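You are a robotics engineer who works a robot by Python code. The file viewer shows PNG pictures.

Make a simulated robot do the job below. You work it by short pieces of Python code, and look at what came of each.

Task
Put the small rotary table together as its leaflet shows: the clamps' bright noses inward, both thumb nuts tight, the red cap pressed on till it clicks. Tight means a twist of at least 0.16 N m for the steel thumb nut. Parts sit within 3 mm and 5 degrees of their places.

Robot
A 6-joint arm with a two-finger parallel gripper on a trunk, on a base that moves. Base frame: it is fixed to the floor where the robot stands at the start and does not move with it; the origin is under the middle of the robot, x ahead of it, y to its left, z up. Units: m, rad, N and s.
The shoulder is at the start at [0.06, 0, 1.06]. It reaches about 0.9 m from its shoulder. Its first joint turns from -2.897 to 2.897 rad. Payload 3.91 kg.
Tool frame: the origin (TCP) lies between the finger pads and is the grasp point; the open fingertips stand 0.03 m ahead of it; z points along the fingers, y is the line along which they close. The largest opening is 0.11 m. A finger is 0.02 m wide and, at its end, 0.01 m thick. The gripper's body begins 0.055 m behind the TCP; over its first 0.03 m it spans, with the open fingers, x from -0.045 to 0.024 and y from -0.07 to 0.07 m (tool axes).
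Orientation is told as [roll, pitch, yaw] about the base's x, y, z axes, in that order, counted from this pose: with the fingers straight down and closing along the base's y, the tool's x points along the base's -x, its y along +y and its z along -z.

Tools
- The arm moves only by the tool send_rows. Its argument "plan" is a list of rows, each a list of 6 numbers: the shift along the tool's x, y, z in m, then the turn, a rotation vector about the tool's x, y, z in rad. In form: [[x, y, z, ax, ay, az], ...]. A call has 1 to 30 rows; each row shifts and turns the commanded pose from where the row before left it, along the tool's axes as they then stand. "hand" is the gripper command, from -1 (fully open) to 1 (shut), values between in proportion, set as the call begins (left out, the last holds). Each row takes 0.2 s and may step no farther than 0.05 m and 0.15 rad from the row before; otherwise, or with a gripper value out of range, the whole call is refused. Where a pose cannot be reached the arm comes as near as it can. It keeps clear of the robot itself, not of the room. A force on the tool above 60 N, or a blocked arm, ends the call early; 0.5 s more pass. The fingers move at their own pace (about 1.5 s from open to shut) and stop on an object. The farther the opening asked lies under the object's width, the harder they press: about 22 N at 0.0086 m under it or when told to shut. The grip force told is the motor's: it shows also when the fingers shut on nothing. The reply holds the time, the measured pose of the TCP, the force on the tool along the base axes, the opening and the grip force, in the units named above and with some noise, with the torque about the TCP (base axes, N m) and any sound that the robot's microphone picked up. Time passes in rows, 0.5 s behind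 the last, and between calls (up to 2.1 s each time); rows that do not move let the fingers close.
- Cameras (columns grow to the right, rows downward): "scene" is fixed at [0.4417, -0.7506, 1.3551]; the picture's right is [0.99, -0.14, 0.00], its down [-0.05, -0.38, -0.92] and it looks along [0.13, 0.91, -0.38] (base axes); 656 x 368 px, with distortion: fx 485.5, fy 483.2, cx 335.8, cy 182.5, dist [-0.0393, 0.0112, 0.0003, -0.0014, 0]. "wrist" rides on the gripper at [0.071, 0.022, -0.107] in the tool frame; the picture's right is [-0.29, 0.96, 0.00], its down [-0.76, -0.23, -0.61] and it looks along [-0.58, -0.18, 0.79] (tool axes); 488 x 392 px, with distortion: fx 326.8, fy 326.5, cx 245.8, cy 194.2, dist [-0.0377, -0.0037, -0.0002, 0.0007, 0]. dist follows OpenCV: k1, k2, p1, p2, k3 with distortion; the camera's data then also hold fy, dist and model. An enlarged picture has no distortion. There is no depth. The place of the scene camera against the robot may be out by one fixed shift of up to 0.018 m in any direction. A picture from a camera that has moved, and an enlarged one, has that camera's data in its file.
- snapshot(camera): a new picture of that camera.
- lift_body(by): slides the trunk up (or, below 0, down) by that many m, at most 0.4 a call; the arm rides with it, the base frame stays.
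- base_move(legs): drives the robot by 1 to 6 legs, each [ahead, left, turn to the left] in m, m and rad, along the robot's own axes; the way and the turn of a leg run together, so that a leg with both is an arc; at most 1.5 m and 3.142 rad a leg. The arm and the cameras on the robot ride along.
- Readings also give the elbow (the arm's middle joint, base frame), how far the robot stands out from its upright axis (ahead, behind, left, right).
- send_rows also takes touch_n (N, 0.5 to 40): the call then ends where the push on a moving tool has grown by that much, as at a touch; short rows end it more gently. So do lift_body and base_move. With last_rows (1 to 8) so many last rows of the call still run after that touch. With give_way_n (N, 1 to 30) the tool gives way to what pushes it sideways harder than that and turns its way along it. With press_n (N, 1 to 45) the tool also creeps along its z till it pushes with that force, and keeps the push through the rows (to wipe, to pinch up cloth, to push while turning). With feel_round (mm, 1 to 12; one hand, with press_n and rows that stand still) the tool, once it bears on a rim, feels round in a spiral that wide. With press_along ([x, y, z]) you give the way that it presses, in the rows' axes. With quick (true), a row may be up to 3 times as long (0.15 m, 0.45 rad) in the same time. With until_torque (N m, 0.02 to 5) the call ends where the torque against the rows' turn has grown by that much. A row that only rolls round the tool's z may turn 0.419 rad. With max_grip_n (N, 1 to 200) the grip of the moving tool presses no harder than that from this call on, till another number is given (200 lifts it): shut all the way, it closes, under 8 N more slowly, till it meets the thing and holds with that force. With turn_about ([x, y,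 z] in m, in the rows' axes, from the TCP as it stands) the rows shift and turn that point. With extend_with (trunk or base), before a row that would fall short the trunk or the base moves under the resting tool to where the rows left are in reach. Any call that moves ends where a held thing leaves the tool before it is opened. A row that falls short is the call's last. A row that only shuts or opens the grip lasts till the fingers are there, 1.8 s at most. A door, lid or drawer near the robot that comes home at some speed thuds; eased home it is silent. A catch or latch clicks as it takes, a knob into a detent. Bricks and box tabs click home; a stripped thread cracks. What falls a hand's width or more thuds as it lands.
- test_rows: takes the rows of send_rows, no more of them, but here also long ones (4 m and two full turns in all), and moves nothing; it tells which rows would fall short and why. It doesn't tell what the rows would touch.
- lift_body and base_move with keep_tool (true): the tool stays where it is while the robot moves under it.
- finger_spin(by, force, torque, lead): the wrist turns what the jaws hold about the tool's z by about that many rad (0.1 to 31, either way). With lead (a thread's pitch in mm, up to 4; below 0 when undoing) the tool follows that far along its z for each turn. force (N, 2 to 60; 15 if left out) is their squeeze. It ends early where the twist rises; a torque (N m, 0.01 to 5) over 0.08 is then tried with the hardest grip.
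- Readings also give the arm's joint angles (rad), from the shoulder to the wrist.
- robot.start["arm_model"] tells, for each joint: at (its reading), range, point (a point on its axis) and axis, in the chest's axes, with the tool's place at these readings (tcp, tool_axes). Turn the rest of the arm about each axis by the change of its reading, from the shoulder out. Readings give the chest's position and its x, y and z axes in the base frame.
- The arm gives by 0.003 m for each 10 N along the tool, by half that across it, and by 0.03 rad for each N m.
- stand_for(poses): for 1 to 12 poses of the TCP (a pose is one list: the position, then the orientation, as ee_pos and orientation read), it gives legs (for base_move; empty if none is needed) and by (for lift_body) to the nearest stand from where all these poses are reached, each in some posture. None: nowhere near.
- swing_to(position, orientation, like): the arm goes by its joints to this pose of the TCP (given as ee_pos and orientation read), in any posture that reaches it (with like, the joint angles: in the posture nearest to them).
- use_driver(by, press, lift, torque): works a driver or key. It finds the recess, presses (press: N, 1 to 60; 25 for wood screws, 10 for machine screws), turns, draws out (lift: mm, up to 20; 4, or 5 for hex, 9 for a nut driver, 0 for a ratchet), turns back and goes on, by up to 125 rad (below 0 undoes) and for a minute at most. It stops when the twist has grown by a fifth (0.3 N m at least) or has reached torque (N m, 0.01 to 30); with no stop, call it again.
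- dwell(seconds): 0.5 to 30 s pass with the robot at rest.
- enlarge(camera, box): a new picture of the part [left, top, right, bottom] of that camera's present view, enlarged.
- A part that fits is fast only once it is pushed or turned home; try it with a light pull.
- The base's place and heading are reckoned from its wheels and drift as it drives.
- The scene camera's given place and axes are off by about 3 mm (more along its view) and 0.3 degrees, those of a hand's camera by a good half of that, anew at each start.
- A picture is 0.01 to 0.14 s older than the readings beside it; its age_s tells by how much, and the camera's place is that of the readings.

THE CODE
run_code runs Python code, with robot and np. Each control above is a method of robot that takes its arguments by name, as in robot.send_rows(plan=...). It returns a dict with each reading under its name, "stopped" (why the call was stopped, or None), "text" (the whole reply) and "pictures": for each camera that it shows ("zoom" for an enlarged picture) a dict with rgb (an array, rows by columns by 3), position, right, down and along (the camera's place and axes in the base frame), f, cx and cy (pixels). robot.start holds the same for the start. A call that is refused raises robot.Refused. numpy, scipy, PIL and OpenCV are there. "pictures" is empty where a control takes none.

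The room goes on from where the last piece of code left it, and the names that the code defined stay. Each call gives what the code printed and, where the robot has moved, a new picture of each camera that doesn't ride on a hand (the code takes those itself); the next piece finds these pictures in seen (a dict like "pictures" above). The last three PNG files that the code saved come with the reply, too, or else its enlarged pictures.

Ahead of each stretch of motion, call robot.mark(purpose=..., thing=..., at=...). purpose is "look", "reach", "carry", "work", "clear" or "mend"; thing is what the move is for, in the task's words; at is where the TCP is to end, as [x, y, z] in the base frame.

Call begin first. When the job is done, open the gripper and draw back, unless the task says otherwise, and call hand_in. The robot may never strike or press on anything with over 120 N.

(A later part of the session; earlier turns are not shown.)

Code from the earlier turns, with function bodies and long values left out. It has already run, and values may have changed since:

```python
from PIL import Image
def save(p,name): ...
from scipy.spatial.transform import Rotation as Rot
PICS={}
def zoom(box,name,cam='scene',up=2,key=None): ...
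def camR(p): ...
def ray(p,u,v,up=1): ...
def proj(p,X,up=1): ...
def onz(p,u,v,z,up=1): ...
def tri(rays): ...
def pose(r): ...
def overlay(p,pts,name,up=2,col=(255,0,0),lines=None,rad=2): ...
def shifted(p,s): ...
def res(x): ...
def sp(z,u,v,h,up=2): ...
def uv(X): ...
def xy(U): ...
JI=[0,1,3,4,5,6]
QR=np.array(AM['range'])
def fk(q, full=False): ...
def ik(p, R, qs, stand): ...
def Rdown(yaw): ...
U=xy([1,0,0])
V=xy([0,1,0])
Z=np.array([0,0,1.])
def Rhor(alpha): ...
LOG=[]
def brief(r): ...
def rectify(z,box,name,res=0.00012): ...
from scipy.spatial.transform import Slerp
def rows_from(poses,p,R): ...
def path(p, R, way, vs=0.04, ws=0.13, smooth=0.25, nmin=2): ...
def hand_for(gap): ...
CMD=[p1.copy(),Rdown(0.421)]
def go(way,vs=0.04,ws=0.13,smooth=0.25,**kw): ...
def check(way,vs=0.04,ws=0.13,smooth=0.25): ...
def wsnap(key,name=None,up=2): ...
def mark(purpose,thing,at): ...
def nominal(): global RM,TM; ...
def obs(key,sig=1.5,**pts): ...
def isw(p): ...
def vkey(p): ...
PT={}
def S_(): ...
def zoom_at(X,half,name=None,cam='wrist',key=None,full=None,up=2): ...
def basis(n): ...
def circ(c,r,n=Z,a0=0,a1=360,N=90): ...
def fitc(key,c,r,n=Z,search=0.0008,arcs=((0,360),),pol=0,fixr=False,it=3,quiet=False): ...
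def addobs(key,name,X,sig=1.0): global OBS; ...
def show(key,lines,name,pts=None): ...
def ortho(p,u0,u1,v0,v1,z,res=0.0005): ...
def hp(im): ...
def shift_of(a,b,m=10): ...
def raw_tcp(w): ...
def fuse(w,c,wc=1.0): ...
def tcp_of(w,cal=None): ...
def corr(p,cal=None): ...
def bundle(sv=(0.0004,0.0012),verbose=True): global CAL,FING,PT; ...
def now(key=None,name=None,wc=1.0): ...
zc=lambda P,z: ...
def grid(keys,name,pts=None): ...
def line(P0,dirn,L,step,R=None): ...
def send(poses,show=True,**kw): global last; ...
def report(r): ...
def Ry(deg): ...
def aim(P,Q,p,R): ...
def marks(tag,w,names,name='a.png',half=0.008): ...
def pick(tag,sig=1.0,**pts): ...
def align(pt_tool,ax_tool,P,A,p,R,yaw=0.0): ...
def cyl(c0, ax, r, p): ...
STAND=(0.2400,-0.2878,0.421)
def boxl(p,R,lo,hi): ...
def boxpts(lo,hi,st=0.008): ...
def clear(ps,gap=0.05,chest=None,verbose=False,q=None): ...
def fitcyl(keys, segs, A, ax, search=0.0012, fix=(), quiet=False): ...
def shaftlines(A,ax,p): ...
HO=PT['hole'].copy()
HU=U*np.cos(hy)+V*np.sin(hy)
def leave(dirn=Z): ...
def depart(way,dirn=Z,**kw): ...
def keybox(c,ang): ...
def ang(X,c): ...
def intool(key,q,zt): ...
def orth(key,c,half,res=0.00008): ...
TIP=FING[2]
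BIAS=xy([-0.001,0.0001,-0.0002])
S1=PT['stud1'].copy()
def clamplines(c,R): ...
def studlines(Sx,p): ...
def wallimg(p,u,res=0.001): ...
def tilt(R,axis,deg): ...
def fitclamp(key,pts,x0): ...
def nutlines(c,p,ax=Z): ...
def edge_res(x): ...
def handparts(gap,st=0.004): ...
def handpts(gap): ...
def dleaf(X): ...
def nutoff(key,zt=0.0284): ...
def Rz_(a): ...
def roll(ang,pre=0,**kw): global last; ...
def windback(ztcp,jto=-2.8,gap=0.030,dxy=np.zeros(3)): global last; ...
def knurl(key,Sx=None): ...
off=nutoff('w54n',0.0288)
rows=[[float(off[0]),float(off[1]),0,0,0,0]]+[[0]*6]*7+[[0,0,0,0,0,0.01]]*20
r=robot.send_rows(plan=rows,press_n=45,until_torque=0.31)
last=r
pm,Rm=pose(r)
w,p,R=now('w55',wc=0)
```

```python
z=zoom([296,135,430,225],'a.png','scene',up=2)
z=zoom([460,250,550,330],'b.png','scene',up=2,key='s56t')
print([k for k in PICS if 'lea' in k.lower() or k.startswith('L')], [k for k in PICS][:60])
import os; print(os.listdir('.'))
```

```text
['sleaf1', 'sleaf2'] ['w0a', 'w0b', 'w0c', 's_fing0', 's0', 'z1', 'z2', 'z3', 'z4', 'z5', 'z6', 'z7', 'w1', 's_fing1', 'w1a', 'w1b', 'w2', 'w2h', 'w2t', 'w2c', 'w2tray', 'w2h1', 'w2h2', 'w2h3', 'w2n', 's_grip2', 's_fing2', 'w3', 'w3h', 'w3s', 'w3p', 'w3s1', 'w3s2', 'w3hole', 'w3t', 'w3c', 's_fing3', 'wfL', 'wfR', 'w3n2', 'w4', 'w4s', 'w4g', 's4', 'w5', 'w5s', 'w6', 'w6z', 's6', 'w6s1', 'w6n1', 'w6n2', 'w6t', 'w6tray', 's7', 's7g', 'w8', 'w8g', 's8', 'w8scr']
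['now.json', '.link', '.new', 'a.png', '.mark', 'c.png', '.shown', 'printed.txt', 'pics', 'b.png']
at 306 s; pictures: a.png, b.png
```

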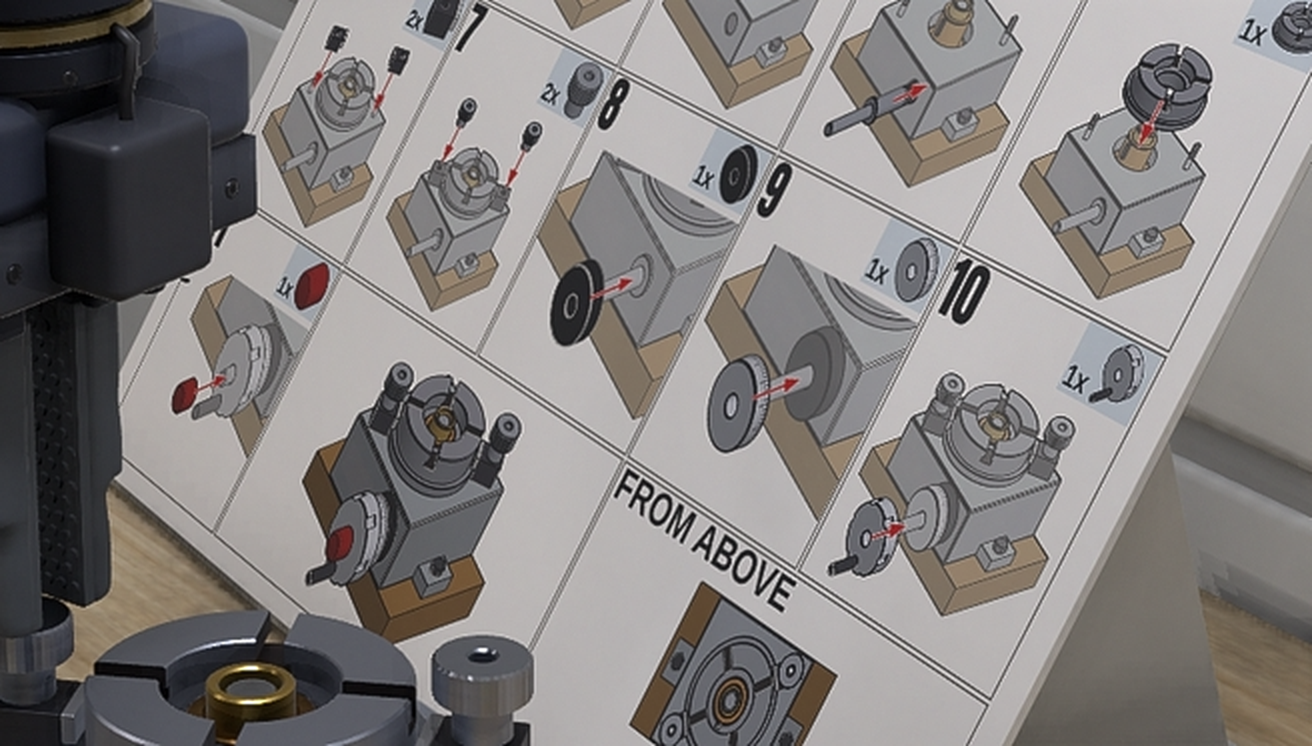

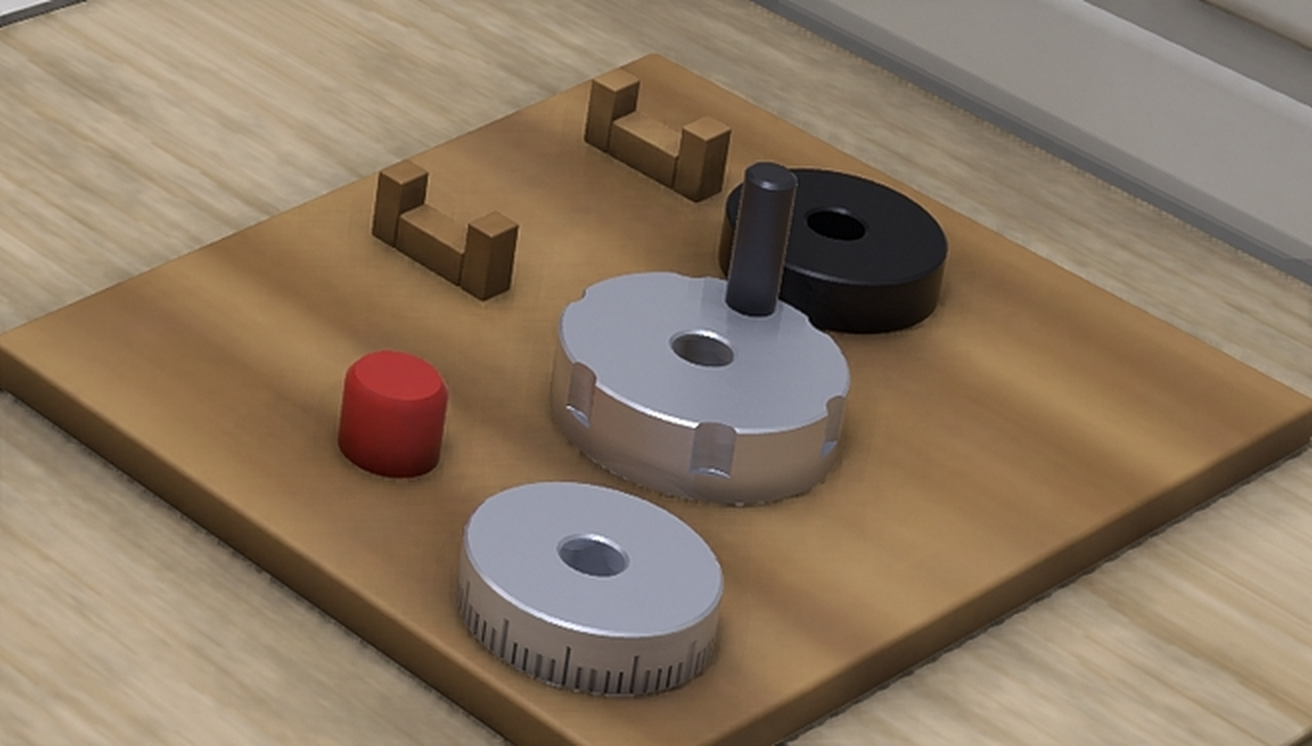

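```python
def Rpick(yaw,al): return Ry(yaw)@Rot.from_rotvec([0,-al,0]).as_matrix()
AL=np.radians(12)
def W(u,v,z): return u*U+v*V+z*Z
print({k:uv(PT[k]) for k in ['ring','dial','wheel','cap','crank','hole']}, uv(HO), uv(HU))
RG=PT['ring'].copy(); ZTR=0.871
Rg=Rpick(50,AL); G=zc(RG,ZTR+0.004)-Rg@[0,0,TIP]
hov=G+0.04*Z
way=[(CMD[0]+0.03*Z,CMD[1]),(W(0.50,-0.30,1.03),Ry(-15)),(W(0.68,-0.45,1.0),Rpick(40,AL*0.8)),(hov-BIAS,Rg)]
ps=depart(way,vs=0.045,ws=0.14)
clear(ps,0.052,verbose=True)
print(last['text'])
```

```text
{'ring': array([ 0.7653, -0.431 ,  0.8832]), 'dial': array([ 0.6433, -0.4743,  0.8844]), 'wheel': array([ 0.7048, -0.4475,  0.8873]), 'cap': array([ 0.6522, -0.4231,  0.8874]), 'crank': array([ 0.7222, -0.4438,  0.9163]), 'hole': array([ 0.4519, -0.1771,  0.9093])} [ 0.4519 -0.177   0.9092] [ 1.     -0.0006  0.    ]
[ 0.4708 -0.1084  0.9906] [-0.69  0.45  1.67  0.    1.02  1.92] [0.129 0.229 0.332 0.101 0.   ]
[ 0.4708 -0.1084  0.9908] [-0.69  0.45  1.67  0.    1.02  1.92] [0.13  0.23  0.332 0.101 0.   ]
[ 0.4708 -0.1084  1.0048] [-0.69  0.43  1.66  0.    1.06  1.92] [0.137 0.237 0.332 0.115 0.   ]
[ 0.4733 -0.1249  1.0177] [-0.65  0.39  1.67  0.    1.09  1.8 ] [0.14  0.24  0.329 0.128 0.   ]
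[ 0.477  -0.1492  1.0224] [-0.59  0.36  1.7   0.    1.09  1.62] [0.139 0.237 0.326 0.133 0.   ]
[ 0.4811 -0.1757  1.0238] [-0.53  0.33  1.73  0.    1.09  1.42] [0.136 0.233 0.323 0.134 0.   ]
[ 0.4851 -0.2021  1.0251] [-0.46  0.31  1.75  0.    1.08  1.22] [0.133 0.228 0.321 0.136 0.   ]
[ 0.4891 -0.2286  1.0264] [-0.39  0.29  1.77  0.    1.08  1.01] [0.131 0.223 0.321 0.137 0.   ]
[ 0.4931 -0.255   1.0277] [-0.32  0.27  1.79  0.    1.08  0.8 ] [0.13  0.219 0.318 0.138 0.   ]
[ 0.4981 -0.2812  1.0288] [-0.24  0.26  1.8  -0.    1.08  0.59] [0.128 0.216 0.313 0.139 0.   ]
[ 0.5109 -0.3054  1.0279] [-0.17  0.28  1.78  0.    1.07  0.38] [0.121 0.209 0.302 0.138 0.   ]
[ 0.5325 -0.3271  1.0246] [-0.1   0.32  1.74  0.01  1.05  0.17] [0.109 0.197 0.283 0.134 0.   ]
[ 0.5576 -0.348   1.0204] [-0.03  0.37  1.68  0.02  1.03 -0.03] [0.099 0.186 0.26  0.13  0.   ]
[ 0.5826 -0.3688  1.0162] [ 0.03  0.43  1.62  0.04  1.02 -0.23] [0.097 0.178 0.234 0.125 0.   ]
[ 0.6076 -0.3897  1.0121] [ 0.08  0.49  1.55  0.07  1.02 -0.43] [0.102 0.174 0.209 0.121 0.   ]
[ 0.6326 -0.4105  1.0079] [ 0.13  0.56  1.46  0.1   1.03 -0.63] [0.116 0.174 0.185 0.117 0.   ]
[ 0.6578 -0.4309  1.0034] [ 0.17  0.62  1.37  0.12  1.05 -0.82] [0.131 0.179 0.161 0.112 0.   ]
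[ 0.6863 -0.4429  0.9925] [ 0.2   0.71  1.26  0.15  1.07 -0.96] [0.137 0.178 0.13  0.101 0.   ]
[ 0.7192 -0.4432  0.9729] [ 0.19  0.82  1.14  0.18  1.08 -1.06] [0.137 0.168 0.095 0.082 0.   ]
[ 0.7511 -0.4376  0.9508] [ 0.18  0.93  1.02  0.2   1.1  -1.12] [0.138 0.157 0.062 0.06  0.   ]
[ 0.7625 -0.4357  0.9429] [ 0.18  0.97  0.97  0.2   1.11 -1.14] [0.14  0.154 0.05  0.052 0.   ]
21 rows; clear: leaflet-hand 0.097 leaflet-forearm 0.154 wall 0.050 table 0.052 ikerr 0.0000 q end [ 0.18  0.97  0.97  0.2   1.11 -1.14]
t: 305.5
ee_pos: [0.4724, 0.0963, 0.9902]
orientation: [-0.002, 0.002, -0.814]
wrist_force: [0.8, 1.0, 1.8]
torque: [0.02, 0.01, -0.04]
finger_gap: 0.0124
grasp_force: 0.1
joint angles: [-0.689, 0.452, 0.0, 1.679, 0.003, 1.011, 1.923]
elbow: [0.3557, -0.1446, 1.401]
joints allow a turn about the tool's z of: [1.047, -4.887]
trunk travel left (down, up): [-0.5, 0.09]
robot x, y, heading: [0.2425, -0.2872, 0.421]
stands out: [0.43, 0.296, 0.357, 0.296]
chest position: [0.2408, -0.2876, 1.0582]
chest axes: [[0.9127, 0.4087, -0.0004], [-0.4087, 0.9127, -0.001], [0.0, 0.0011, 1.0]]
stopped in row 18: the torque grew by the amount asked; the commanded pose is now the measured one
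at 306 s; pictures: none, as the robot has not moved
```

```python
SA=HO.copy()
def onshaft(u): return SA+(u-SA@U)*U
def tcp_ins(ubot,al=AL,back=0.004): 
    Rh=Rhor(al); return onshaft(ubot-back)-Rh@[0,0,TIP],Rh
for al in (np.radians(12),np.radians(20)):
  for ub in (0.385,0.449):
    P,Q=tcp_ins(ub,al); print(np.degrees(al),ub,uv(P))
    for ch in (1.06,0.98,0.9):
        q,err=ik(P,Q,np.array([-1.2,0.5,0,2.2,-1.9,1.3,0]),(*STAND,ch)); pts=fk(q,True)[2]; Rz=Rot.from_euler('z',STAND[2]).as_matrix(); Wp=np.array(pts)@Rz.T+[STAND[0],STAND[1],ch]
        print('   ',ch,np.round(q[JI],2),round(err,4),'wrist',uv(Wp[4]),'elbow',uv(Wp[2]))
print(QR[JI])
P1,Q1=tcp_ins(0.385); P2,Q2=tcp_ins(0.449)
wayc=[(G,Rg),(G+0.08*Z,Rg),(W(0.52,-0.36,1.0),Rpick(20,np.radians(35))),(W(0.37,-0.22,0.96),Rhor(np.radians(30))),(P1,Q1),(P2,Q2)]
t=robot.test_rows(plan=rows_from([(hov,Rg)]+wayc,*CMD)); print(t['text'])
```

```text
12.000000000000002 0.385 [ 0.3533 -0.177   0.9151]
    1.06 [-1.61  1.02  2.36 -1.59  1.36  0.25] 0.0 wrist [ 0.1527 -0.177   0.9577] elbow [ 0.149  -0.0682  1.2771]
    0.98 [-1.61  0.61  2.44 -1.52  1.37 -0.09] 0.0 wrist [ 0.1527 -0.177   0.9577] elbow [ 0.1527 -0.1771  1.2951]
    0.9 [-1.61  0.2   2.42 -1.44  1.41 -0.54] 0.0 wrist [ 0.1527 -0.177   0.9577] elbow [ 0.1576 -0.3206  1.263 ]
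12.000000000000002 0.449 [ 0.4173 -0.177   0.9151]
    1.06 [-1.27  1.    2.34 -1.91  1.43  0.2 ] 0.0 wrist [ 0.2167 -0.177   0.9577] elbow [ 0.2458 -0.0841  1.2808]
    0.98 [-1.27  0.61  2.41 -1.85  1.33 -0.11] 0.0 wrist [ 0.2167 -0.177   0.9577] elbow [ 0.2142 -0.1853  1.295 ]
    0.9 [-1.27  0.21  2.39 -1.73  1.24 -0.54] 0.0 wrist [ 0.2167 -0.177   0.9577] elbow [ 0.1733 -0.3159  1.2622]
20.0 0.385 [ 0.3543 -0.177   0.9189]
    1.06 [-1.56  0.87  2.4  -1.63  1.23  0.14] 0.0 wrist [ 0.1617 -0.177   0.989 ] elbow [ 0.1628 -0.1036  1.3183]
    0.98 [-1.56  0.44  2.44 -1.49  1.23 -0.27] 0.0 wrist [ 0.1617 -0.177   0.989 ] elbow [ 0.1609 -0.2328  1.3218]
    0.9 [-1.56  0.06  2.38 -1.35  1.3  -0.73] 0.0 wrist [ 0.1617 -0.177   0.989 ] elbow [ 0.1589 -0.3708  1.2652]
20.0 0.449 [ 0.4183 -0.177   0.9189]
    1.06 [-1.23  0.86  2.37 -1.95  1.25  0.09] 0.0 wrist [ 0.2257 -0.177   0.989 ] elbow [ 0.2457 -0.1217  1.3213]
    0.98 [-1.23  0.45  2.41 -1.81  1.14 -0.29] 0.0 wrist [ 0.2257 -0.177   0.989 ] elbow [ 0.2041 -0.2369  1.3204]
    0.9 [-1.23  0.09  2.35 -1.6   1.08 -0.76] 0.0 wrist [ 0.2257 -0.177   0.989 ] elbow [ 0.16   -0.3591  1.2653]
[[-2.8623  2.8623]
 [-1.4661  2.0595]
 [ 0.0349  2.6529]
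 [-2.8623  2.8623]
 [-2.0071  2.0071]
 [-3.002   3.002 ]]
would fall short: row 5, 6, 7 (row 5: the arm would meet the robot's body; short by 0.053 m and 0.733 rad; another posture of the arm reaches the last pose; with extend_with the robot looks for a place from which the rows are in reach)
at 306 s; pictures: scene
```

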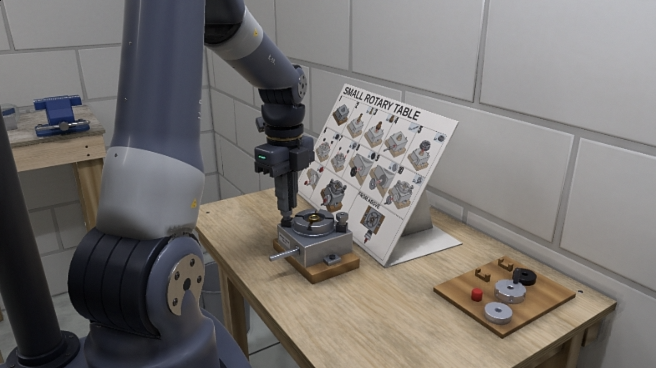

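```python
def fkw(q,ch=1.06):
    Rz=Rot.from_euler('z',STAND[2]).as_matrix(); a,B=fk(q); return Rz@a+[STAND[0],STAND[1],ch],Rz@B
qa,_=ik(G+0.08*Z,Rg,np.array([0.18,0.97,0,0.97,0.2,1.11,-1.14]),(*STAND,1.06))
qb,_=ik(P1+0.02*Z-0.01*U,Q1,np.array([-1.6,1,0,2.3,-1.6,1.3,0.2]),(*STAND,1.06))
print(qa,qb)
wj=[fkw(qa+(qb-qa)*s) for s in np.linspace(0,1,11)]
for P,Q in wj: print(uv(P),uv(Q[:,2]),uv(Q[:,0]))
t=robot.test_rows(plan=rows_from([(hov,Rg),(G,Rg)]+wj+[(P1,Q1),(P2,Q2)],*CMD)); print(t['text'])
```

```text
[ 0.1762  0.9165  0.      0.9363  0.1959  1.1913 -1.1194] [-1.6652  0.9225  0.      2.3896 -1.5203  1.3494  0.174 ]
[ 0.7615 -0.4356  0.9827] [ 0.1336  0.1593 -0.9781] [-0.6287 -0.7493 -0.2079]
[ 0.7098 -0.3565  0.9341] [-0.0639  0.0227 -0.9977] [-0.5549 -0.8318  0.0166]
[ 0.6477 -0.2989  0.8996] [-0.1892 -0.1758 -0.9661] [-0.4195 -0.8751  0.2414]
[ 0.5845 -0.2622  0.8785] [-0.2161 -0.4016 -0.89  ] [-0.2498 -0.8585  0.448 ]
[ 0.5275 -0.2419  0.8696] [-0.136  -0.6105 -0.7802] [-0.0794 -0.7783  0.6229]
[ 0.4808 -0.232   0.8706] [ 0.0388 -0.7585 -0.6505] [ 0.0618 -0.6479  0.7592]
[ 0.4448 -0.226   0.8789] [ 0.2775 -0.8103 -0.5162] [ 0.1565 -0.492   0.8564]
[ 0.4174 -0.2187  0.8919] [ 0.536  -0.7474 -0.3925] [ 0.2034 -0.337   0.9193]
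[ 0.3942 -0.2076  0.9068] [ 0.7655 -0.5727 -0.2934] [ 0.2152 -0.2018  0.9555]
[ 0.3706 -0.1928  0.9217] [ 0.9226 -0.31   -0.2295] [ 0.2111 -0.0922  0.9731]
[ 0.3433 -0.177   0.9351] [ 0.9781 -0.     -0.2079] [0.2079 0.     0.9781]
would fall short: row 14, 15 (row 14: the arm would meet the robot's body; short by 0.014 m and 0.0 rad; another posture of the arm reaches the last pose; with extend_with the robot looks for a place from which the rows are in reach)
at 306 s; pictures: scene
```

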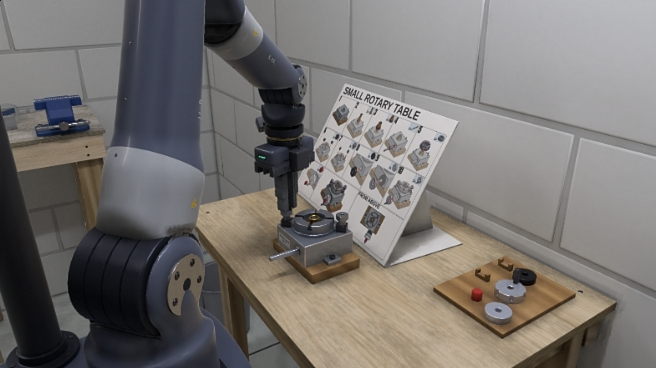

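```python
def dbox(Xu,lo,hi):
    d=np.maximum(np.array(lo)-Xu,Xu-np.array(hi)); return np.linalg.norm(np.maximum(d,0),axis=1)+np.minimum(d.max(1),0)
def dcyl(Xu,c,ax,r,s0,s1):
    ax=np.array(ax,float); q=Xu-np.array(c); s=q@ax; rr=np.linalg.norm(q-np.outer(s,ax),axis=1); d=np.stack([rr-r,np.maximum(s0-s,s-s1)],1)
    return np.linalg.norm(np.maximum(d,0),axis=1)+np.minimum(d.max(1),0)
OBST={'housing':lambda X:dbox(X,(0.452,-0.201,0.86),(0.556,-0.096,0.9274)),
 'plinth':lambda X:dbox(X,(0.452,-0.225,0.86),(0.556,-0.07,0.881)),
 'rtable':lambda X:dcyl(X,(0.5038,-0.1482,0),(0,0,1),0.041,0.92,0.95),
 'nut1':lambda X:dcyl(X,(0.5419,-0.1861,0),(0,0,1),0.0115,0.92,0.962),
 'nut2':lambda X:dcyl(X,(0.4658,-0.1101,0),(0,0,1),0.0115,0.92,0.962),
 'shaft':lambda X:dcyl(X,(0,-0.177,0.9092),(1,0,0),0.005,0.3966,0.452),
 'bench':lambda X:dbox(X,(0.355,-0.7,0.80),(0.86,0.4,0.861)),
 'tray':lambda X:dbox(X,(0.61,-0.51,0.86),(0.80,-0.35,0.871)),
 'posts':lambda X:np.minimum(dbox(X,(0.702,-0.403,0.87),(0.712,-0.369,0.887)),dbox(X,(0.764,-0.403,0.87),(0.774,-0.369,0.887))),
 'ring':lambda X:dcyl(X,(0.7655,-0.431,0),(0,0,1),0.0202,0.87,0.883),
 'dial':lambda X:dcyl(X,(0.6433,-0.4743,0),(0,0,1),0.0213,0.87,0.8845),
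 'wheel':lambda X:np.minimum(dcyl(X,(0.705,-0.4476,0),(0,0,1),0.0252,0.87,0.8873),dcyl(X,(0.7223,-0.4438,0),(0,0,1),0.0046,0.87,0.9163)),
 'cap':lambda X:dcyl(X,(0.6523,-0.4231,0),(0,0,1),0.009,0.87,0.8874)}
MUV=np.array([U,V,Z])
def clear2(ps,gap,held=None,skip=()):
    H=handpts(gap); H=H if held is None else np.vstack([H,held]); best={}
    for i,(P,Q) in enumerate(ps):
        X=(P+H@Q.T)@MUV.T
        for k,f in OBST.items():
            if k in skip: continue
            d=f(X).min()
            if k not in best or d<best[k][0]: best[k]=(round(float(d),4),i)
    print({k:v for k,v in best.items() if v[0]<0.04})
def dtool(al): return np.array([np.sin(al),0,np.cos(al)])
def discpts(al,r,th,back=0.004):
    d=dtool(al); b=np.array([0,0,TIP])+back*d; return np.vstack([circ(b,r,d,N=24),circ(b-th*d,r,d,N=24)])
def slerpR(A,B,s): return Slerp([0,1],Rot.from_matrix(np.array([A,B])))(s).as_matrix()
def carryway(G,Rg,P1,Q1):
    return [(G+0.045*Z,Rg),(W(0.57,-0.285,1.005),slerpR(Rg,Q1,0.28)),(W(0.41,-0.195,0.985),slerpR(Rg,Q1,0.68)),(P1-0.012*U+0.004*Z,Q1),(P1,Q1)]
P1,Q1=tcp_ins(0.391)
ps=path(G,Rg,carryway(G,Rg,P1,Q1),0.042,0.13,0.2)
print(len(ps)); clear2(ps[2:],0.04,discpts(AL,0.02,0.012),skip=('ring',))
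clear(ps,0.04,chest=0.97,q=qa,verbose=True)
for dz in (0.06,0.09,0.12):
    sub=[(hov,Rg)]+ps[::2]+[ps[-1],(P2,Q2)]
    t=robot.test_rows(plan=rows_from([(P+dz*Z,Q) for P,Q in sub],*CMD)); print(dz,t['text'])
```

```text
23
{'housing': (0.0254, 12), 'rtable': (0.0285, 11), 'nut1': (0.038, 9), 'shaft': (-0.0007, 17), 'bench': (0.0282, 20), 'posts': (0.0382, 0), 'wheel': (0.0199, 0)}
[ 0.7615 -0.4356  0.9166] [ 0.18  0.89  0.91  0.19  1.24 -1.11] [0.143 0.152 0.051 0.025 0.   ]
[ 0.7514 -0.4276  0.9446] [ 0.16  0.83  0.94  0.17  1.26 -1.11] [0.129 0.144 0.061 0.053 0.   ]
[ 0.7242 -0.4062  0.9589] [ 0.11  0.71  1.09  0.11  1.19 -1.12] [0.102 0.121 0.089 0.065 0.   ]
[ 0.6922 -0.3811  0.9685] [ 0.04  0.59  1.25  0.03  1.1  -1.12] [0.073 0.107 0.123 0.073 0.   ]
[ 0.6603 -0.356   0.978 ] [-0.04  0.48  1.39 -0.06  1.03 -1.09] [0.058 0.112 0.157 0.082 0.   ]
[ 0.6283 -0.3308  0.9876] [-0.13  0.38  1.52 -0.16  0.98 -1.05] [0.057 0.133 0.192 0.09  0.   ]
[ 0.5963 -0.3057  0.9971] [-0.24  0.29  1.62 -0.27  0.96 -0.97] [0.052 0.165 0.223 0.098 0.   ]
[ 0.5681 -0.285   1.0028] [-0.35  0.21  1.71 -0.39  0.95 -0.9 ] [0.053 0.198 0.251 0.102 0.   ]
[ 0.546  -0.2715  1.002 ] [-0.44  0.17  1.79 -0.51  0.94 -0.83] [0.066 0.224 0.273 0.1   0.   ]
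[ 0.5256 -0.26    0.9995] [-0.54  0.13  1.86 -0.64  0.94 -0.76] [0.082 0.248 0.293 0.097 0.   ]
[ 0.5052 -0.2486  0.9969] [-0.65  0.1   1.94 -0.76  0.95 -0.68] [0.1   0.271 0.313 0.094 0.   ]
[ 0.4848 -0.2371  0.9944] [-0.76  0.08  2.   -0.87  0.99 -0.61] [0.118 0.293 0.332 0.092 0.   ]
[ 0.4644 -0.2256  0.9918] [-0.88  0.07  2.06 -0.97  1.04 -0.54] [0.136 0.315 0.352 0.09  0.   ]
[ 0.444  -0.2141  0.9893] [-1.    0.08  2.11 -1.05  1.1  -0.49] [0.154 0.336 0.373 0.089 0.   ]
[ 0.4238 -0.2028  0.9866] [-1.12  0.09  2.15 -1.1   1.16 -0.45] [0.172 0.356 0.393 0.088 0.   ]
[ 0.4076 -0.1948  0.9808] [-1.23  0.12  2.19 -1.16  1.21 -0.41] [0.185 0.37  0.41  0.084 0.   ]
[ 0.3967 -0.1912  0.971 ] [-1.3   0.16  2.24 -1.23  1.24 -0.37] [0.191 0.376 0.422 0.077 0.   ]
[ 0.3867 -0.1883  0.9605] [-1.37  0.22  2.29 -1.29  1.26 -0.33] [0.196 0.382 0.434 0.069 0.   ]
[ 0.3767 -0.1855  0.95  ] [-1.44  0.29  2.34 -1.35  1.29 -0.29] [0.203 0.388 0.446 0.062 0.   ]
[ 0.3667 -0.1826  0.9395] [-1.51  0.36  2.38 -1.4   1.32 -0.24] [0.21  0.395 0.458 0.052 0.   ]
[ 0.3567 -0.1797  0.929 ] [-1.58  0.45  2.41 -1.44  1.35 -0.2 ] [0.217 0.402 0.471 0.039 0.   ]
[ 0.3515 -0.1773  0.9192] [-1.62  0.53  2.44 -1.49  1.37 -0.16] [0.219 0.404 0.478 0.028 0.   ]
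[ 0.3593 -0.177   0.9151] [-1.58  0.56  2.44 -1.54  1.36 -0.14] [0.21  0.395 0.471 0.023 0.   ]
23 rows; clear: leaflet-hand 0.052 leaflet-forearm 0.107 wall 0.051 table 0.023 ikerr 0.0000 q end [-1.58  0.56  2.44 -1.54  1.36 -0.14]
0.06 every row is in reach
0.09 every row is in reach
0.12 every row is in reach
at 306 s; pictures: scene
```

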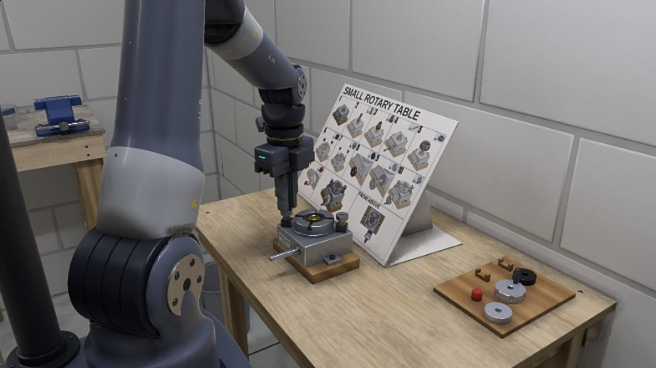

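```python
hov2=G+0.12*Z
way=[(CMD[0]+0.03*Z,CMD[1]),(W(0.50,-0.30,1.035),Ry(-15)),(W(0.68,-0.44,1.04),Rpick(40,AL*0.8)),(hov2-BIAS,Rg)]
ps=path(*CMD,way,0.045,0.14)
clear(ps,0.052); clear2(ps[1:],0.052)
mark('reach','black ring',hov)
r=send(ps,hand=hand_for(0.052))
if not r['stopped']:
    r=robot.lift_body(by=-0.08); last=r; LOG.append(r); report(r); CMD[0]=CMD[0]-0.08*Z
w,p,R=now('w57','a.png')
z=zoom_at(RG,0.035,None,key='w57r',full=w)
c,rr=fitc('w57r',RG,0.0197,search=0.002,it=4); c_,rr_=fitc('w57r',c,0.006,search=0.001)
show('w57r',[circ(c,rr),circ(c_,rr_),circ(zc(c,ZTR),0.02)],'b.png')
z=zoom([270,195,360,250],'c.png','scene',key='s57')
```

```text
18 rows; clear: leaflet-hand 0.101 leaflet-forearm 0.176 wall 0.050 table 0.116 ikerr 0.0000 q end [ 0.18  0.88  0.88  0.19  1.29 -1.1 ]
{'nut1': (0.0391, 3), 'nut2': (0.0321, 0)}
t: 309.7; orientation: [-0.003, -0.209, 1.302]; wrist_force: [-0.1, 0.2, 0.4]; torque: [0.0, 0.0, 0.0]; finger_gap: 0.0524; grasp_force: 0.1; joint angles: [0.178, 0.871, 0.0, 0.892, 0.19, 1.278, -1.105] | uv [ 0.7618 -0.4371  1.0225] | chest z 1.0595
t: 311.2; orientation: [-0.003, -0.211, 1.3]; wrist_force: [-0.1, -0.4, 0.6]; torque: [0.01, 0.03, 0.0]; finger_gap: 0.0524; grasp_force: 0.0; joint angles: [0.178, 0.869, 0.0, 0.894, 0.192, 1.276, -1.103] | uv [ 0.7603 -0.4364  0.9434] | chest z 0.9806
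tcp uv [ 0.7608 -0.4364  0.9429] vs cmd mm [-1.7137 -0.7015 -0.082 ] rot mrad [ 1.5328 -2.1455 -1.0245]
w57r c [ 764.7956 -430.8263  883.2139] r 19.83 inl 0.83
w57r c [ 765.257  -430.5003  883.2139] r 5.88 inl 0.85
at 311 s; pictures: scene, a.png, b.png, c.png
```

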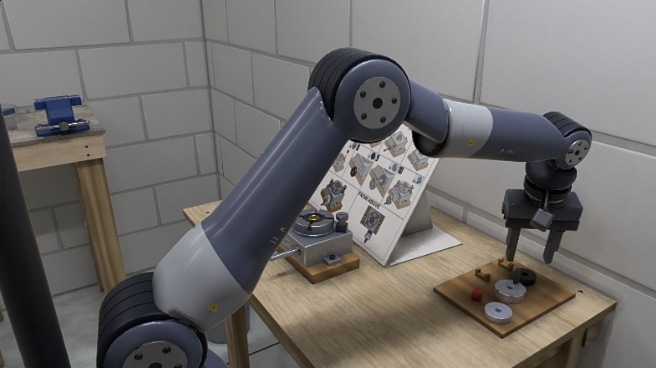

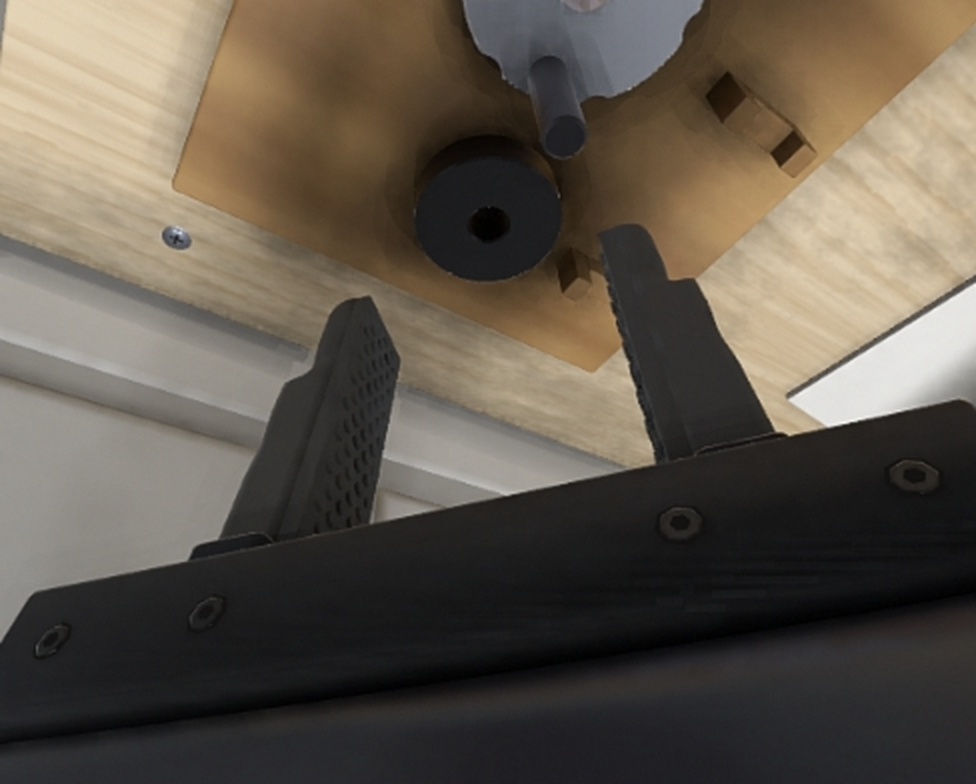

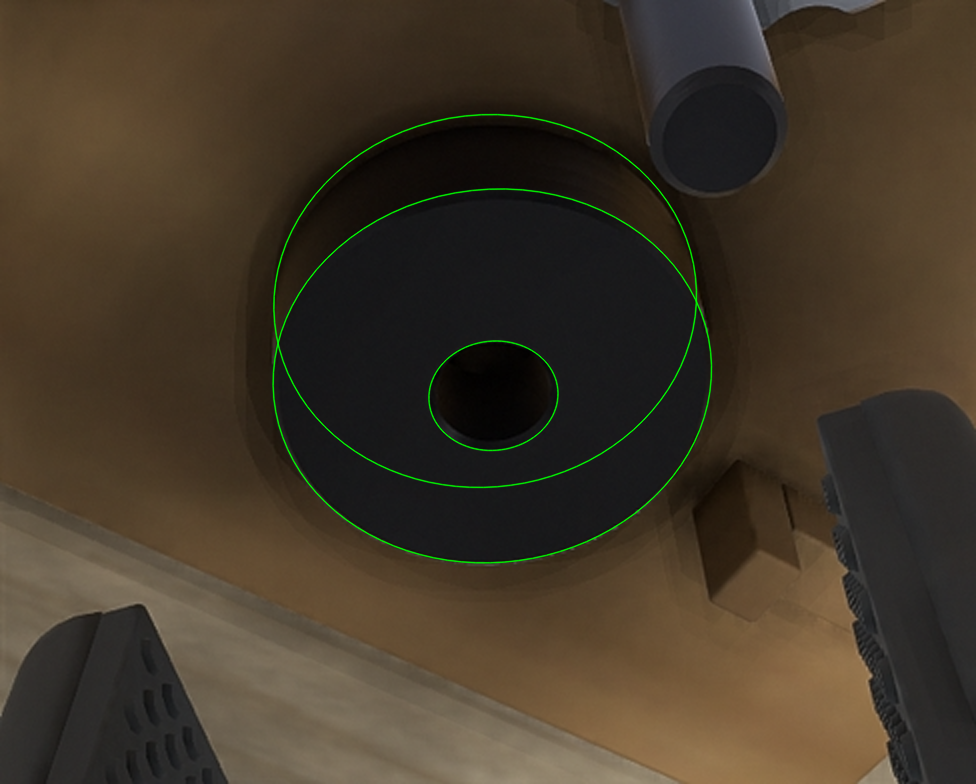

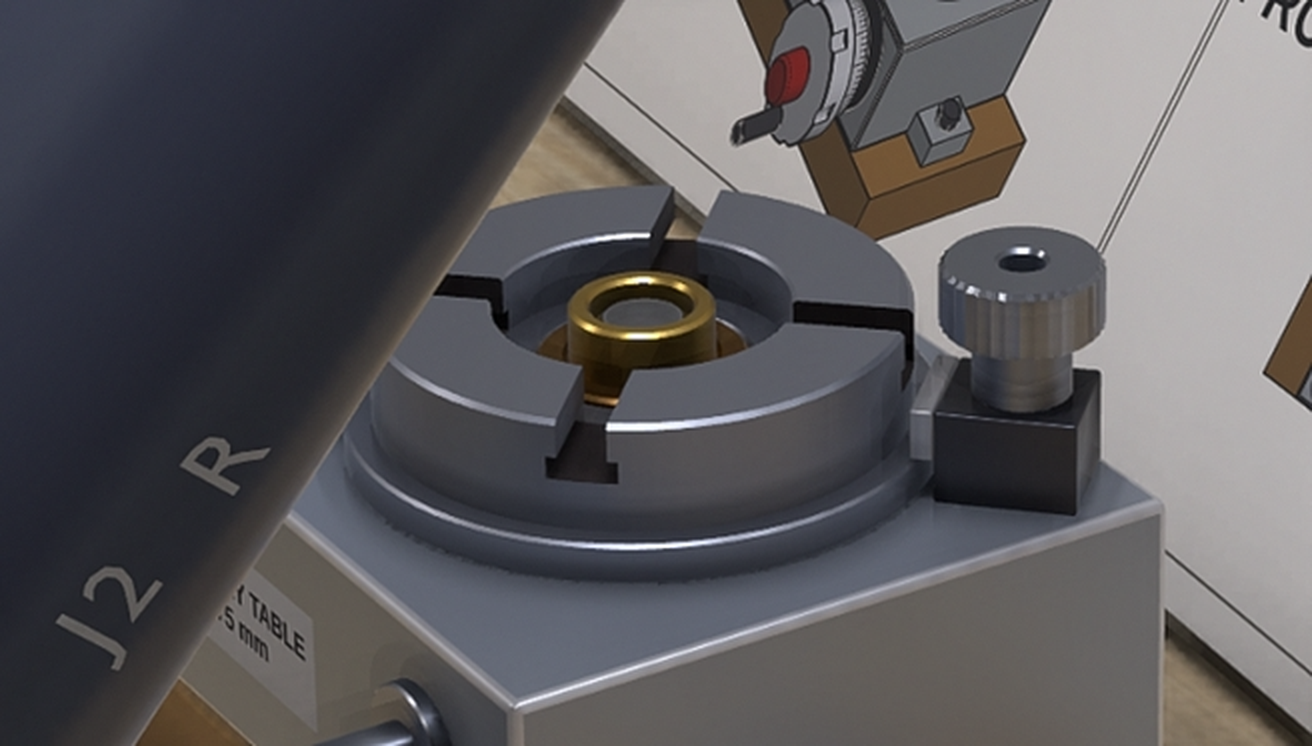

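```python
RG=zc(c_*0.7+c*0.3,0.883)
G=zc(RG,ZTR+0.004)-Rg@[0,0,TIP]
Pn,Qn=aim(G,Rg,p,R)
mark('reach','black ring',G)
r=go([(Pn,Qn)],vs=0.012,touch_n=5)
w,p,R=now('w58')
z=zoom_at(RG,0.032,None,key='w58r',full=w)
c_,rr_=fitc('w58r',RG,0.0059,search=0.001)
print('in tool',R.T@(c_-p)*1000,'want',(np.array([0,0,TIP])+(0.004-0.012)*dtool(AL))*1000)
show('w58r',[circ(c_,0.02),circ(c_,rr_),circ(zc(c_,ZTR),0.02)],'a.png')
z=zoom_at(RG,0.04,None,cam='scene',key='s58'); show('s58',cyl((RG,zc(RG,ZTR)),Z,0.02,corr(z)),'b.png')
```

```text
t: 313.8; orientation: [-0.003, -0.211, 1.3]; wrist_force: [-0.5, -0.1, -0.4]; torque: [0.0, -0.01, 0.02]; finger_gap: 0.0524; grasp_force: 0.1; joint angles: [0.175, 0.911, 0.0, 0.944, 0.197, 1.185, -1.119] | uv [ 0.7615 -0.4338  0.9024] | chest z 0.9807
tcp uv [ 0.7615 -0.4345  0.9023] vs cmd mm [-1.5324 -0.1216 -0.5337] rot mrad [ 2.5327 -3.1624 -2.0663]
w58r c [ 765.5057 -430.7196  883.    ] r 5.86 inl 0.78
in tool [-1.3368 -0.589  20.0145] want [-1.6633  0.     20.5384]
at 314 s; pictures: scene, a.png, b.png
```

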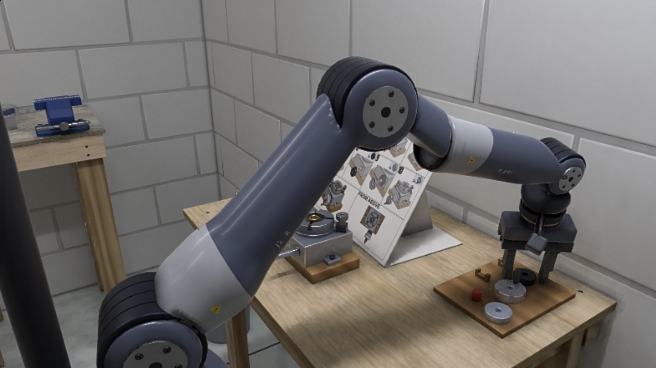

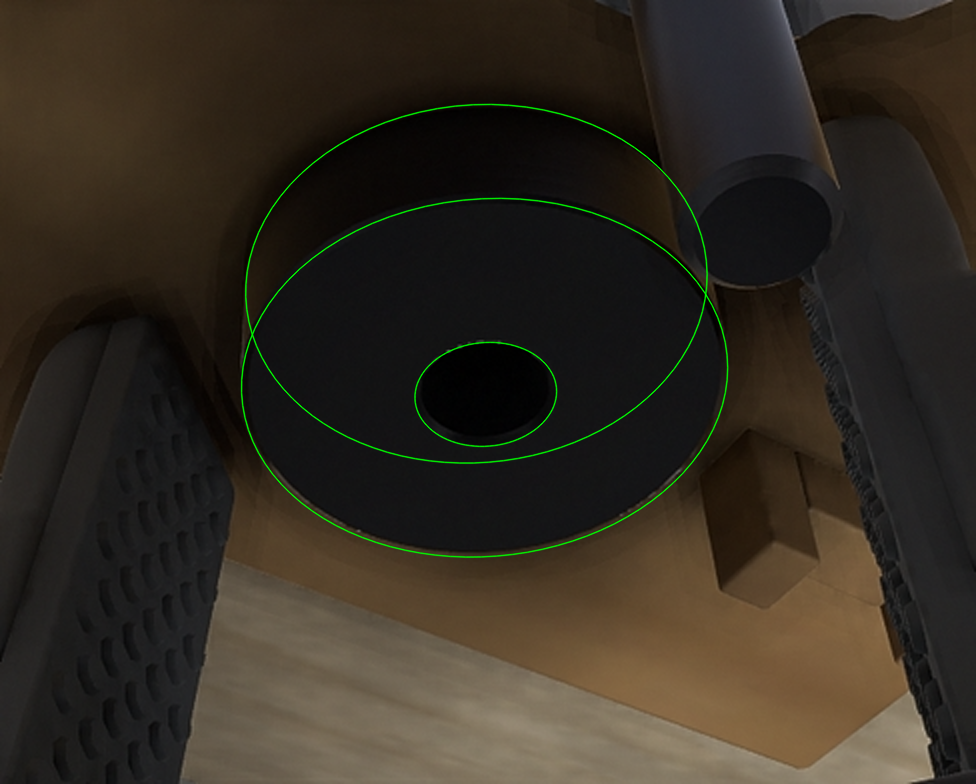

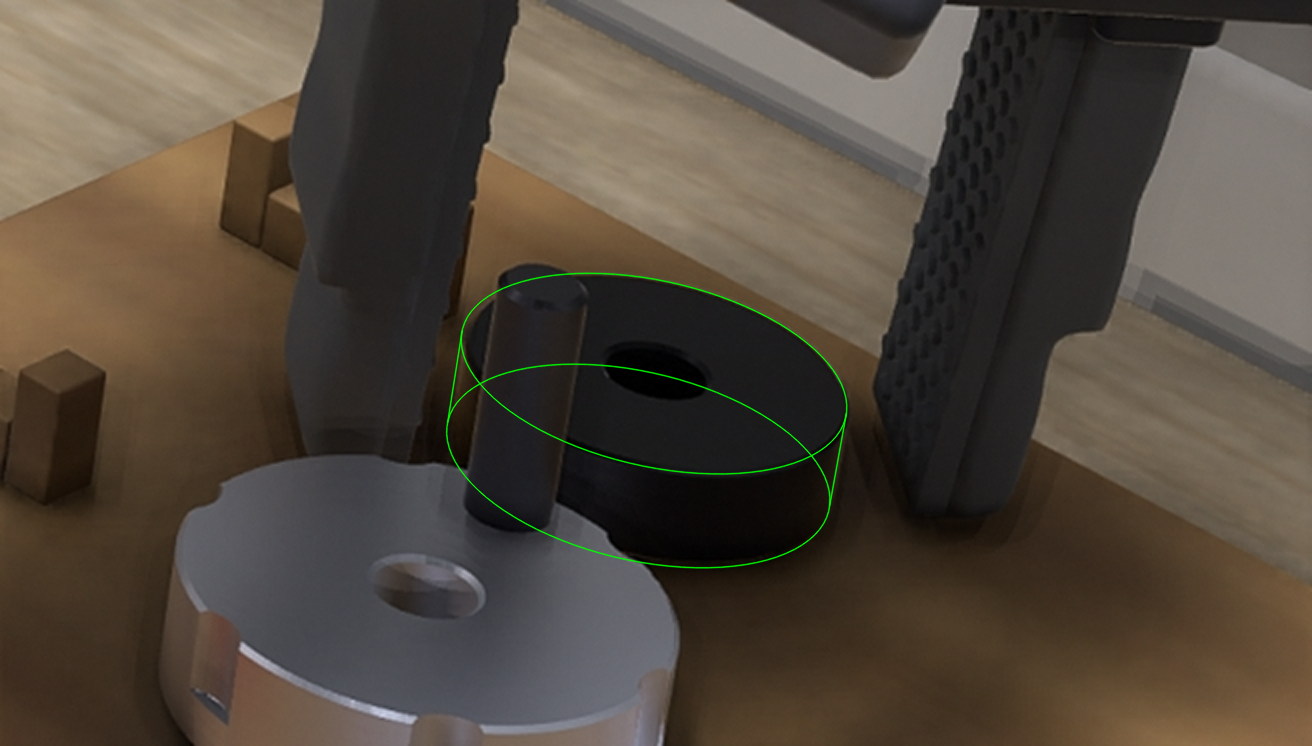

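```python
r=send([tuple(CMD)],hand=1.0)
w,p,R=now('w59')
z=zoom_at(RG,0.032,None,key='w59r',full=w)
c_,rr_=fitc('w59r',RG,0.0059,search=0.001); c,rr=fitc('w59r',c_,0.0194,search=0.0006,arcs=((0,360),))
show('w59r',[circ(c,rr),circ(c_,rr_),circ(zc(c_,ZTR),0.02)],'a.png')
RT=R.T@(c_-p); DT=R.T@(-Z); print('top in tool',RT*1000,'axis',DT)
def ins_pose(ubot,top,d,th,al=None):
    # tool pose that has the held disc's leading face at ubot on the shaft axis
    al=np.arctan2(d[0],d[2]); Rh=Rhor(al); a=Rh@d; v=np.cross(a,U); Rh=Rot.from_rotvec(v).as_matrix()@Rh
    return onshaft(ubot)-Rh@(top+th*d),Rh
def carryway(G,Rg,P1,Q1):
    return [(G+0.045*Z,Rg),(W(0.565,-0.285,1.005),slerpR(Rg,Q1,0.28)),(W(0.385,-0.195,0.985),slerpR(Rg,Q1,0.72)),(P1-0.016*U+0.012*Z,Q1),(P1,Q1)]
P1,Q1=ins_pose(0.389,RT,DT,0.012)
ps=path(*CMD,carryway(CMD[0],CMD[1],P1-BIAS,Q1),0.042,0.13,0.2)
print(len(ps)); clear2(ps[2:],0.04,discpts(AL,0.02,0.012),skip=('ring',)); clear2(ps[2:-2],0.04,discpts(AL,0.02,0.012),skip=('ring',))
clear(ps,0.04)
t=robot.test_rows(plan=rows_from(ps+[ins_pose(0.449,RT,DT,0.012)],*CMD)); print(t['text'])
for P,Q in ps[-8:]: print(uv(P+Q@(RT+0.012*DT)))
```

```text
t: 314.9; orientation: [0.001, -0.21, 1.301]; wrist_force: [-0.2, 0.6, 0.9]; mean force: [0.13, -0.05, 0.07]; torque: [0.03, 0.01, -0.01]; finger_gap: 0.0393; grasp_force: 21.8; joint angles: [0.175, 0.909, 0.0, 0.946, 0.197, 1.189, -1.119] | uv [ 0.7619 -0.4359  0.9019] | chest z 0.9806
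tcp uv [ 0.7615 -0.4352  0.9022] vs cmd mm [-1.5812 -0.7838 -0.6233] rot mrad [ 2.2465  0.1182 -1.2597]
w59r c [ 764.9895 -431.0029  883.    ] r 5.85 inl 0.83
w59r c [ 764.9226 -431.0568  883.    ] r 19.36 inl 0.85
top in tool [-1.368  -0.0511 19.9226] axis [ 0.208  -0.0024  0.9781]
24
{'housing': (0.0311, 12), 'rtable': (0.0369, 12), 'shaft': (0.0109, 18), 'bench': (0.028, 21), 'posts': (0.0377, 0), 'wheel': (0.0186, 0)}
{'housing': (0.0311, 12), 'rtable': (0.0369, 12), 'shaft': (0.0109, 18), 'posts': (0.0377, 0), 'wheel': (0.0186, 0)}
24 rows; clear: leaflet-hand 0.053 leaflet-forearm 0.108 wall 0.050 table 0.023 ikerr 0.0000 q end [-1.58  0.62  2.44 -1.55  1.36 -0.09]
every row is in reach
[ 0.4154 -0.2066  0.9689]
[ 0.4058 -0.2004  0.9626]
[ 0.3995 -0.1959  0.9541]
[ 0.3929 -0.1911  0.9455]
[ 0.3862 -0.1861  0.9368]
[ 0.3797 -0.181   0.9278]
[ 0.3805 -0.1772  0.9169]
[ 0.39   -0.1771  0.9094]
at 315 s; pictures: scene, a.png
```

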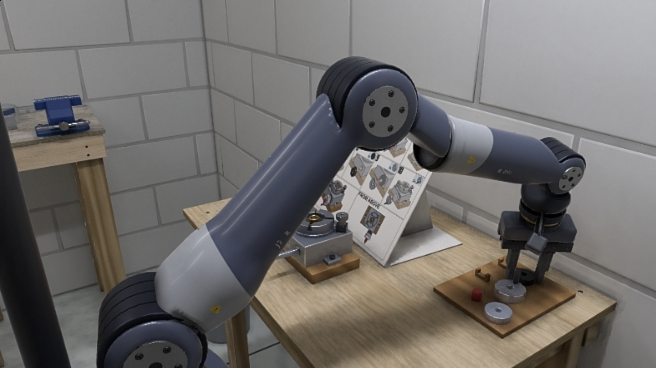

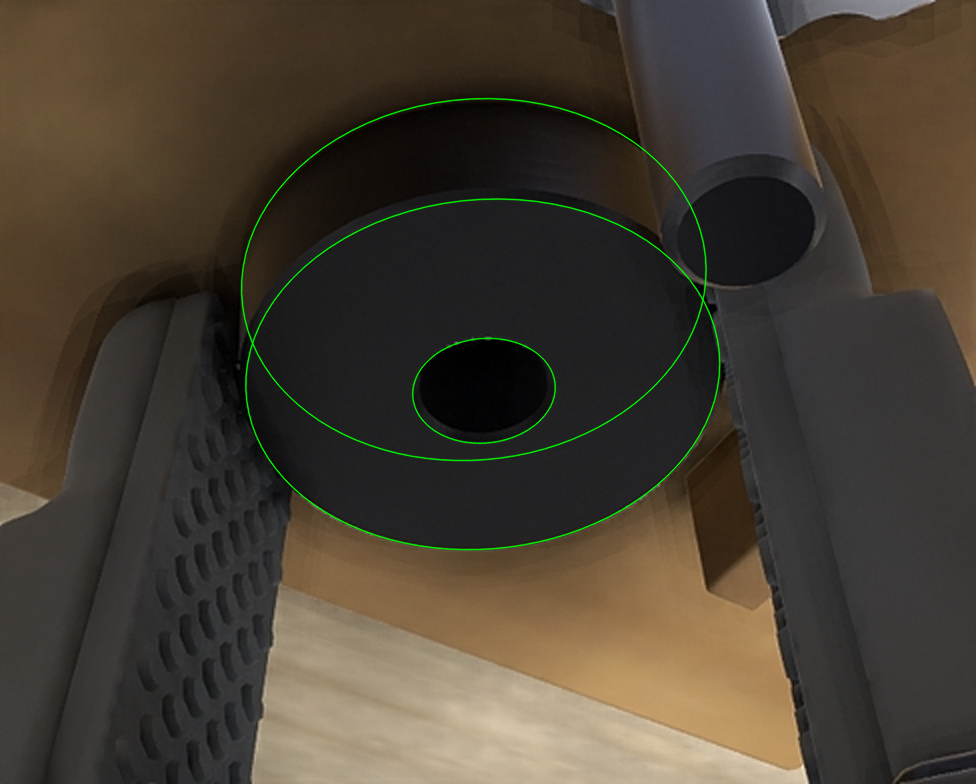

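```python
mark('carry','black ring',P1)
r=send(ps)
w,p,R=now('w60','c.png')
def shaftlines(pp,u0=0.3966): return cyl((onshaft(u0),onshaft(0.449)),U,0.005,pp)+cyl((onshaft(0.449),onshaft(0.452)),U,0.01,pp)
def disclines(pp,p,R,top,d,r,th): 
    a=p+R@top; ax=R@d; return cyl((a,a+th*ax),ax,r,pp)+[circ(a,0.0059,ax),circ(a+th*ax,0.0055,ax)]
z=zoom_at(onshaft(0.405),0.04,None,key='w60r',full=w)
show('w60r',shaftlines(corr(z))+disclines(corr(z),p,R,RT,DT,0.02,0.012),'a.png')
z=zoom_at(onshaft(0.405),0.04,None,cam='scene',key='s60')
show('s60',shaftlines(corr(z))+disclines(corr(z),p,R,RT,DT,0.02,0.012),'b.png')
print('lead face',uv(p+R@(RT+0.012*DT)),'axis',uv(R@DT))
```

```text
t: 320.8; orientation: [-0.009, 1.364, -2.721]; wrist_force: [0.0, -0.2, -1.6]; torque: [0.0, 0.0, 0.04]; finger_gap: 0.0393; grasp_force: 21.9; joint angles: [-1.59, 0.62, 0.0, 2.438, -1.541, 1.367, -0.08] | uv [ 0.3568 -0.1761  0.9128] | chest z 0.9802
tcp uv [ 0.3569 -0.1767  0.9139] vs cmd mm [-1.8903  0.3771 -1.0337] rot mrad [ 2.1811 -1.571   3.2375]
lead face [ 0.3881 -0.1766  0.9085] axis [1.     0.0032 0.0023]
at 321 s; pictures: scene, c.png, a.png, b.png
```

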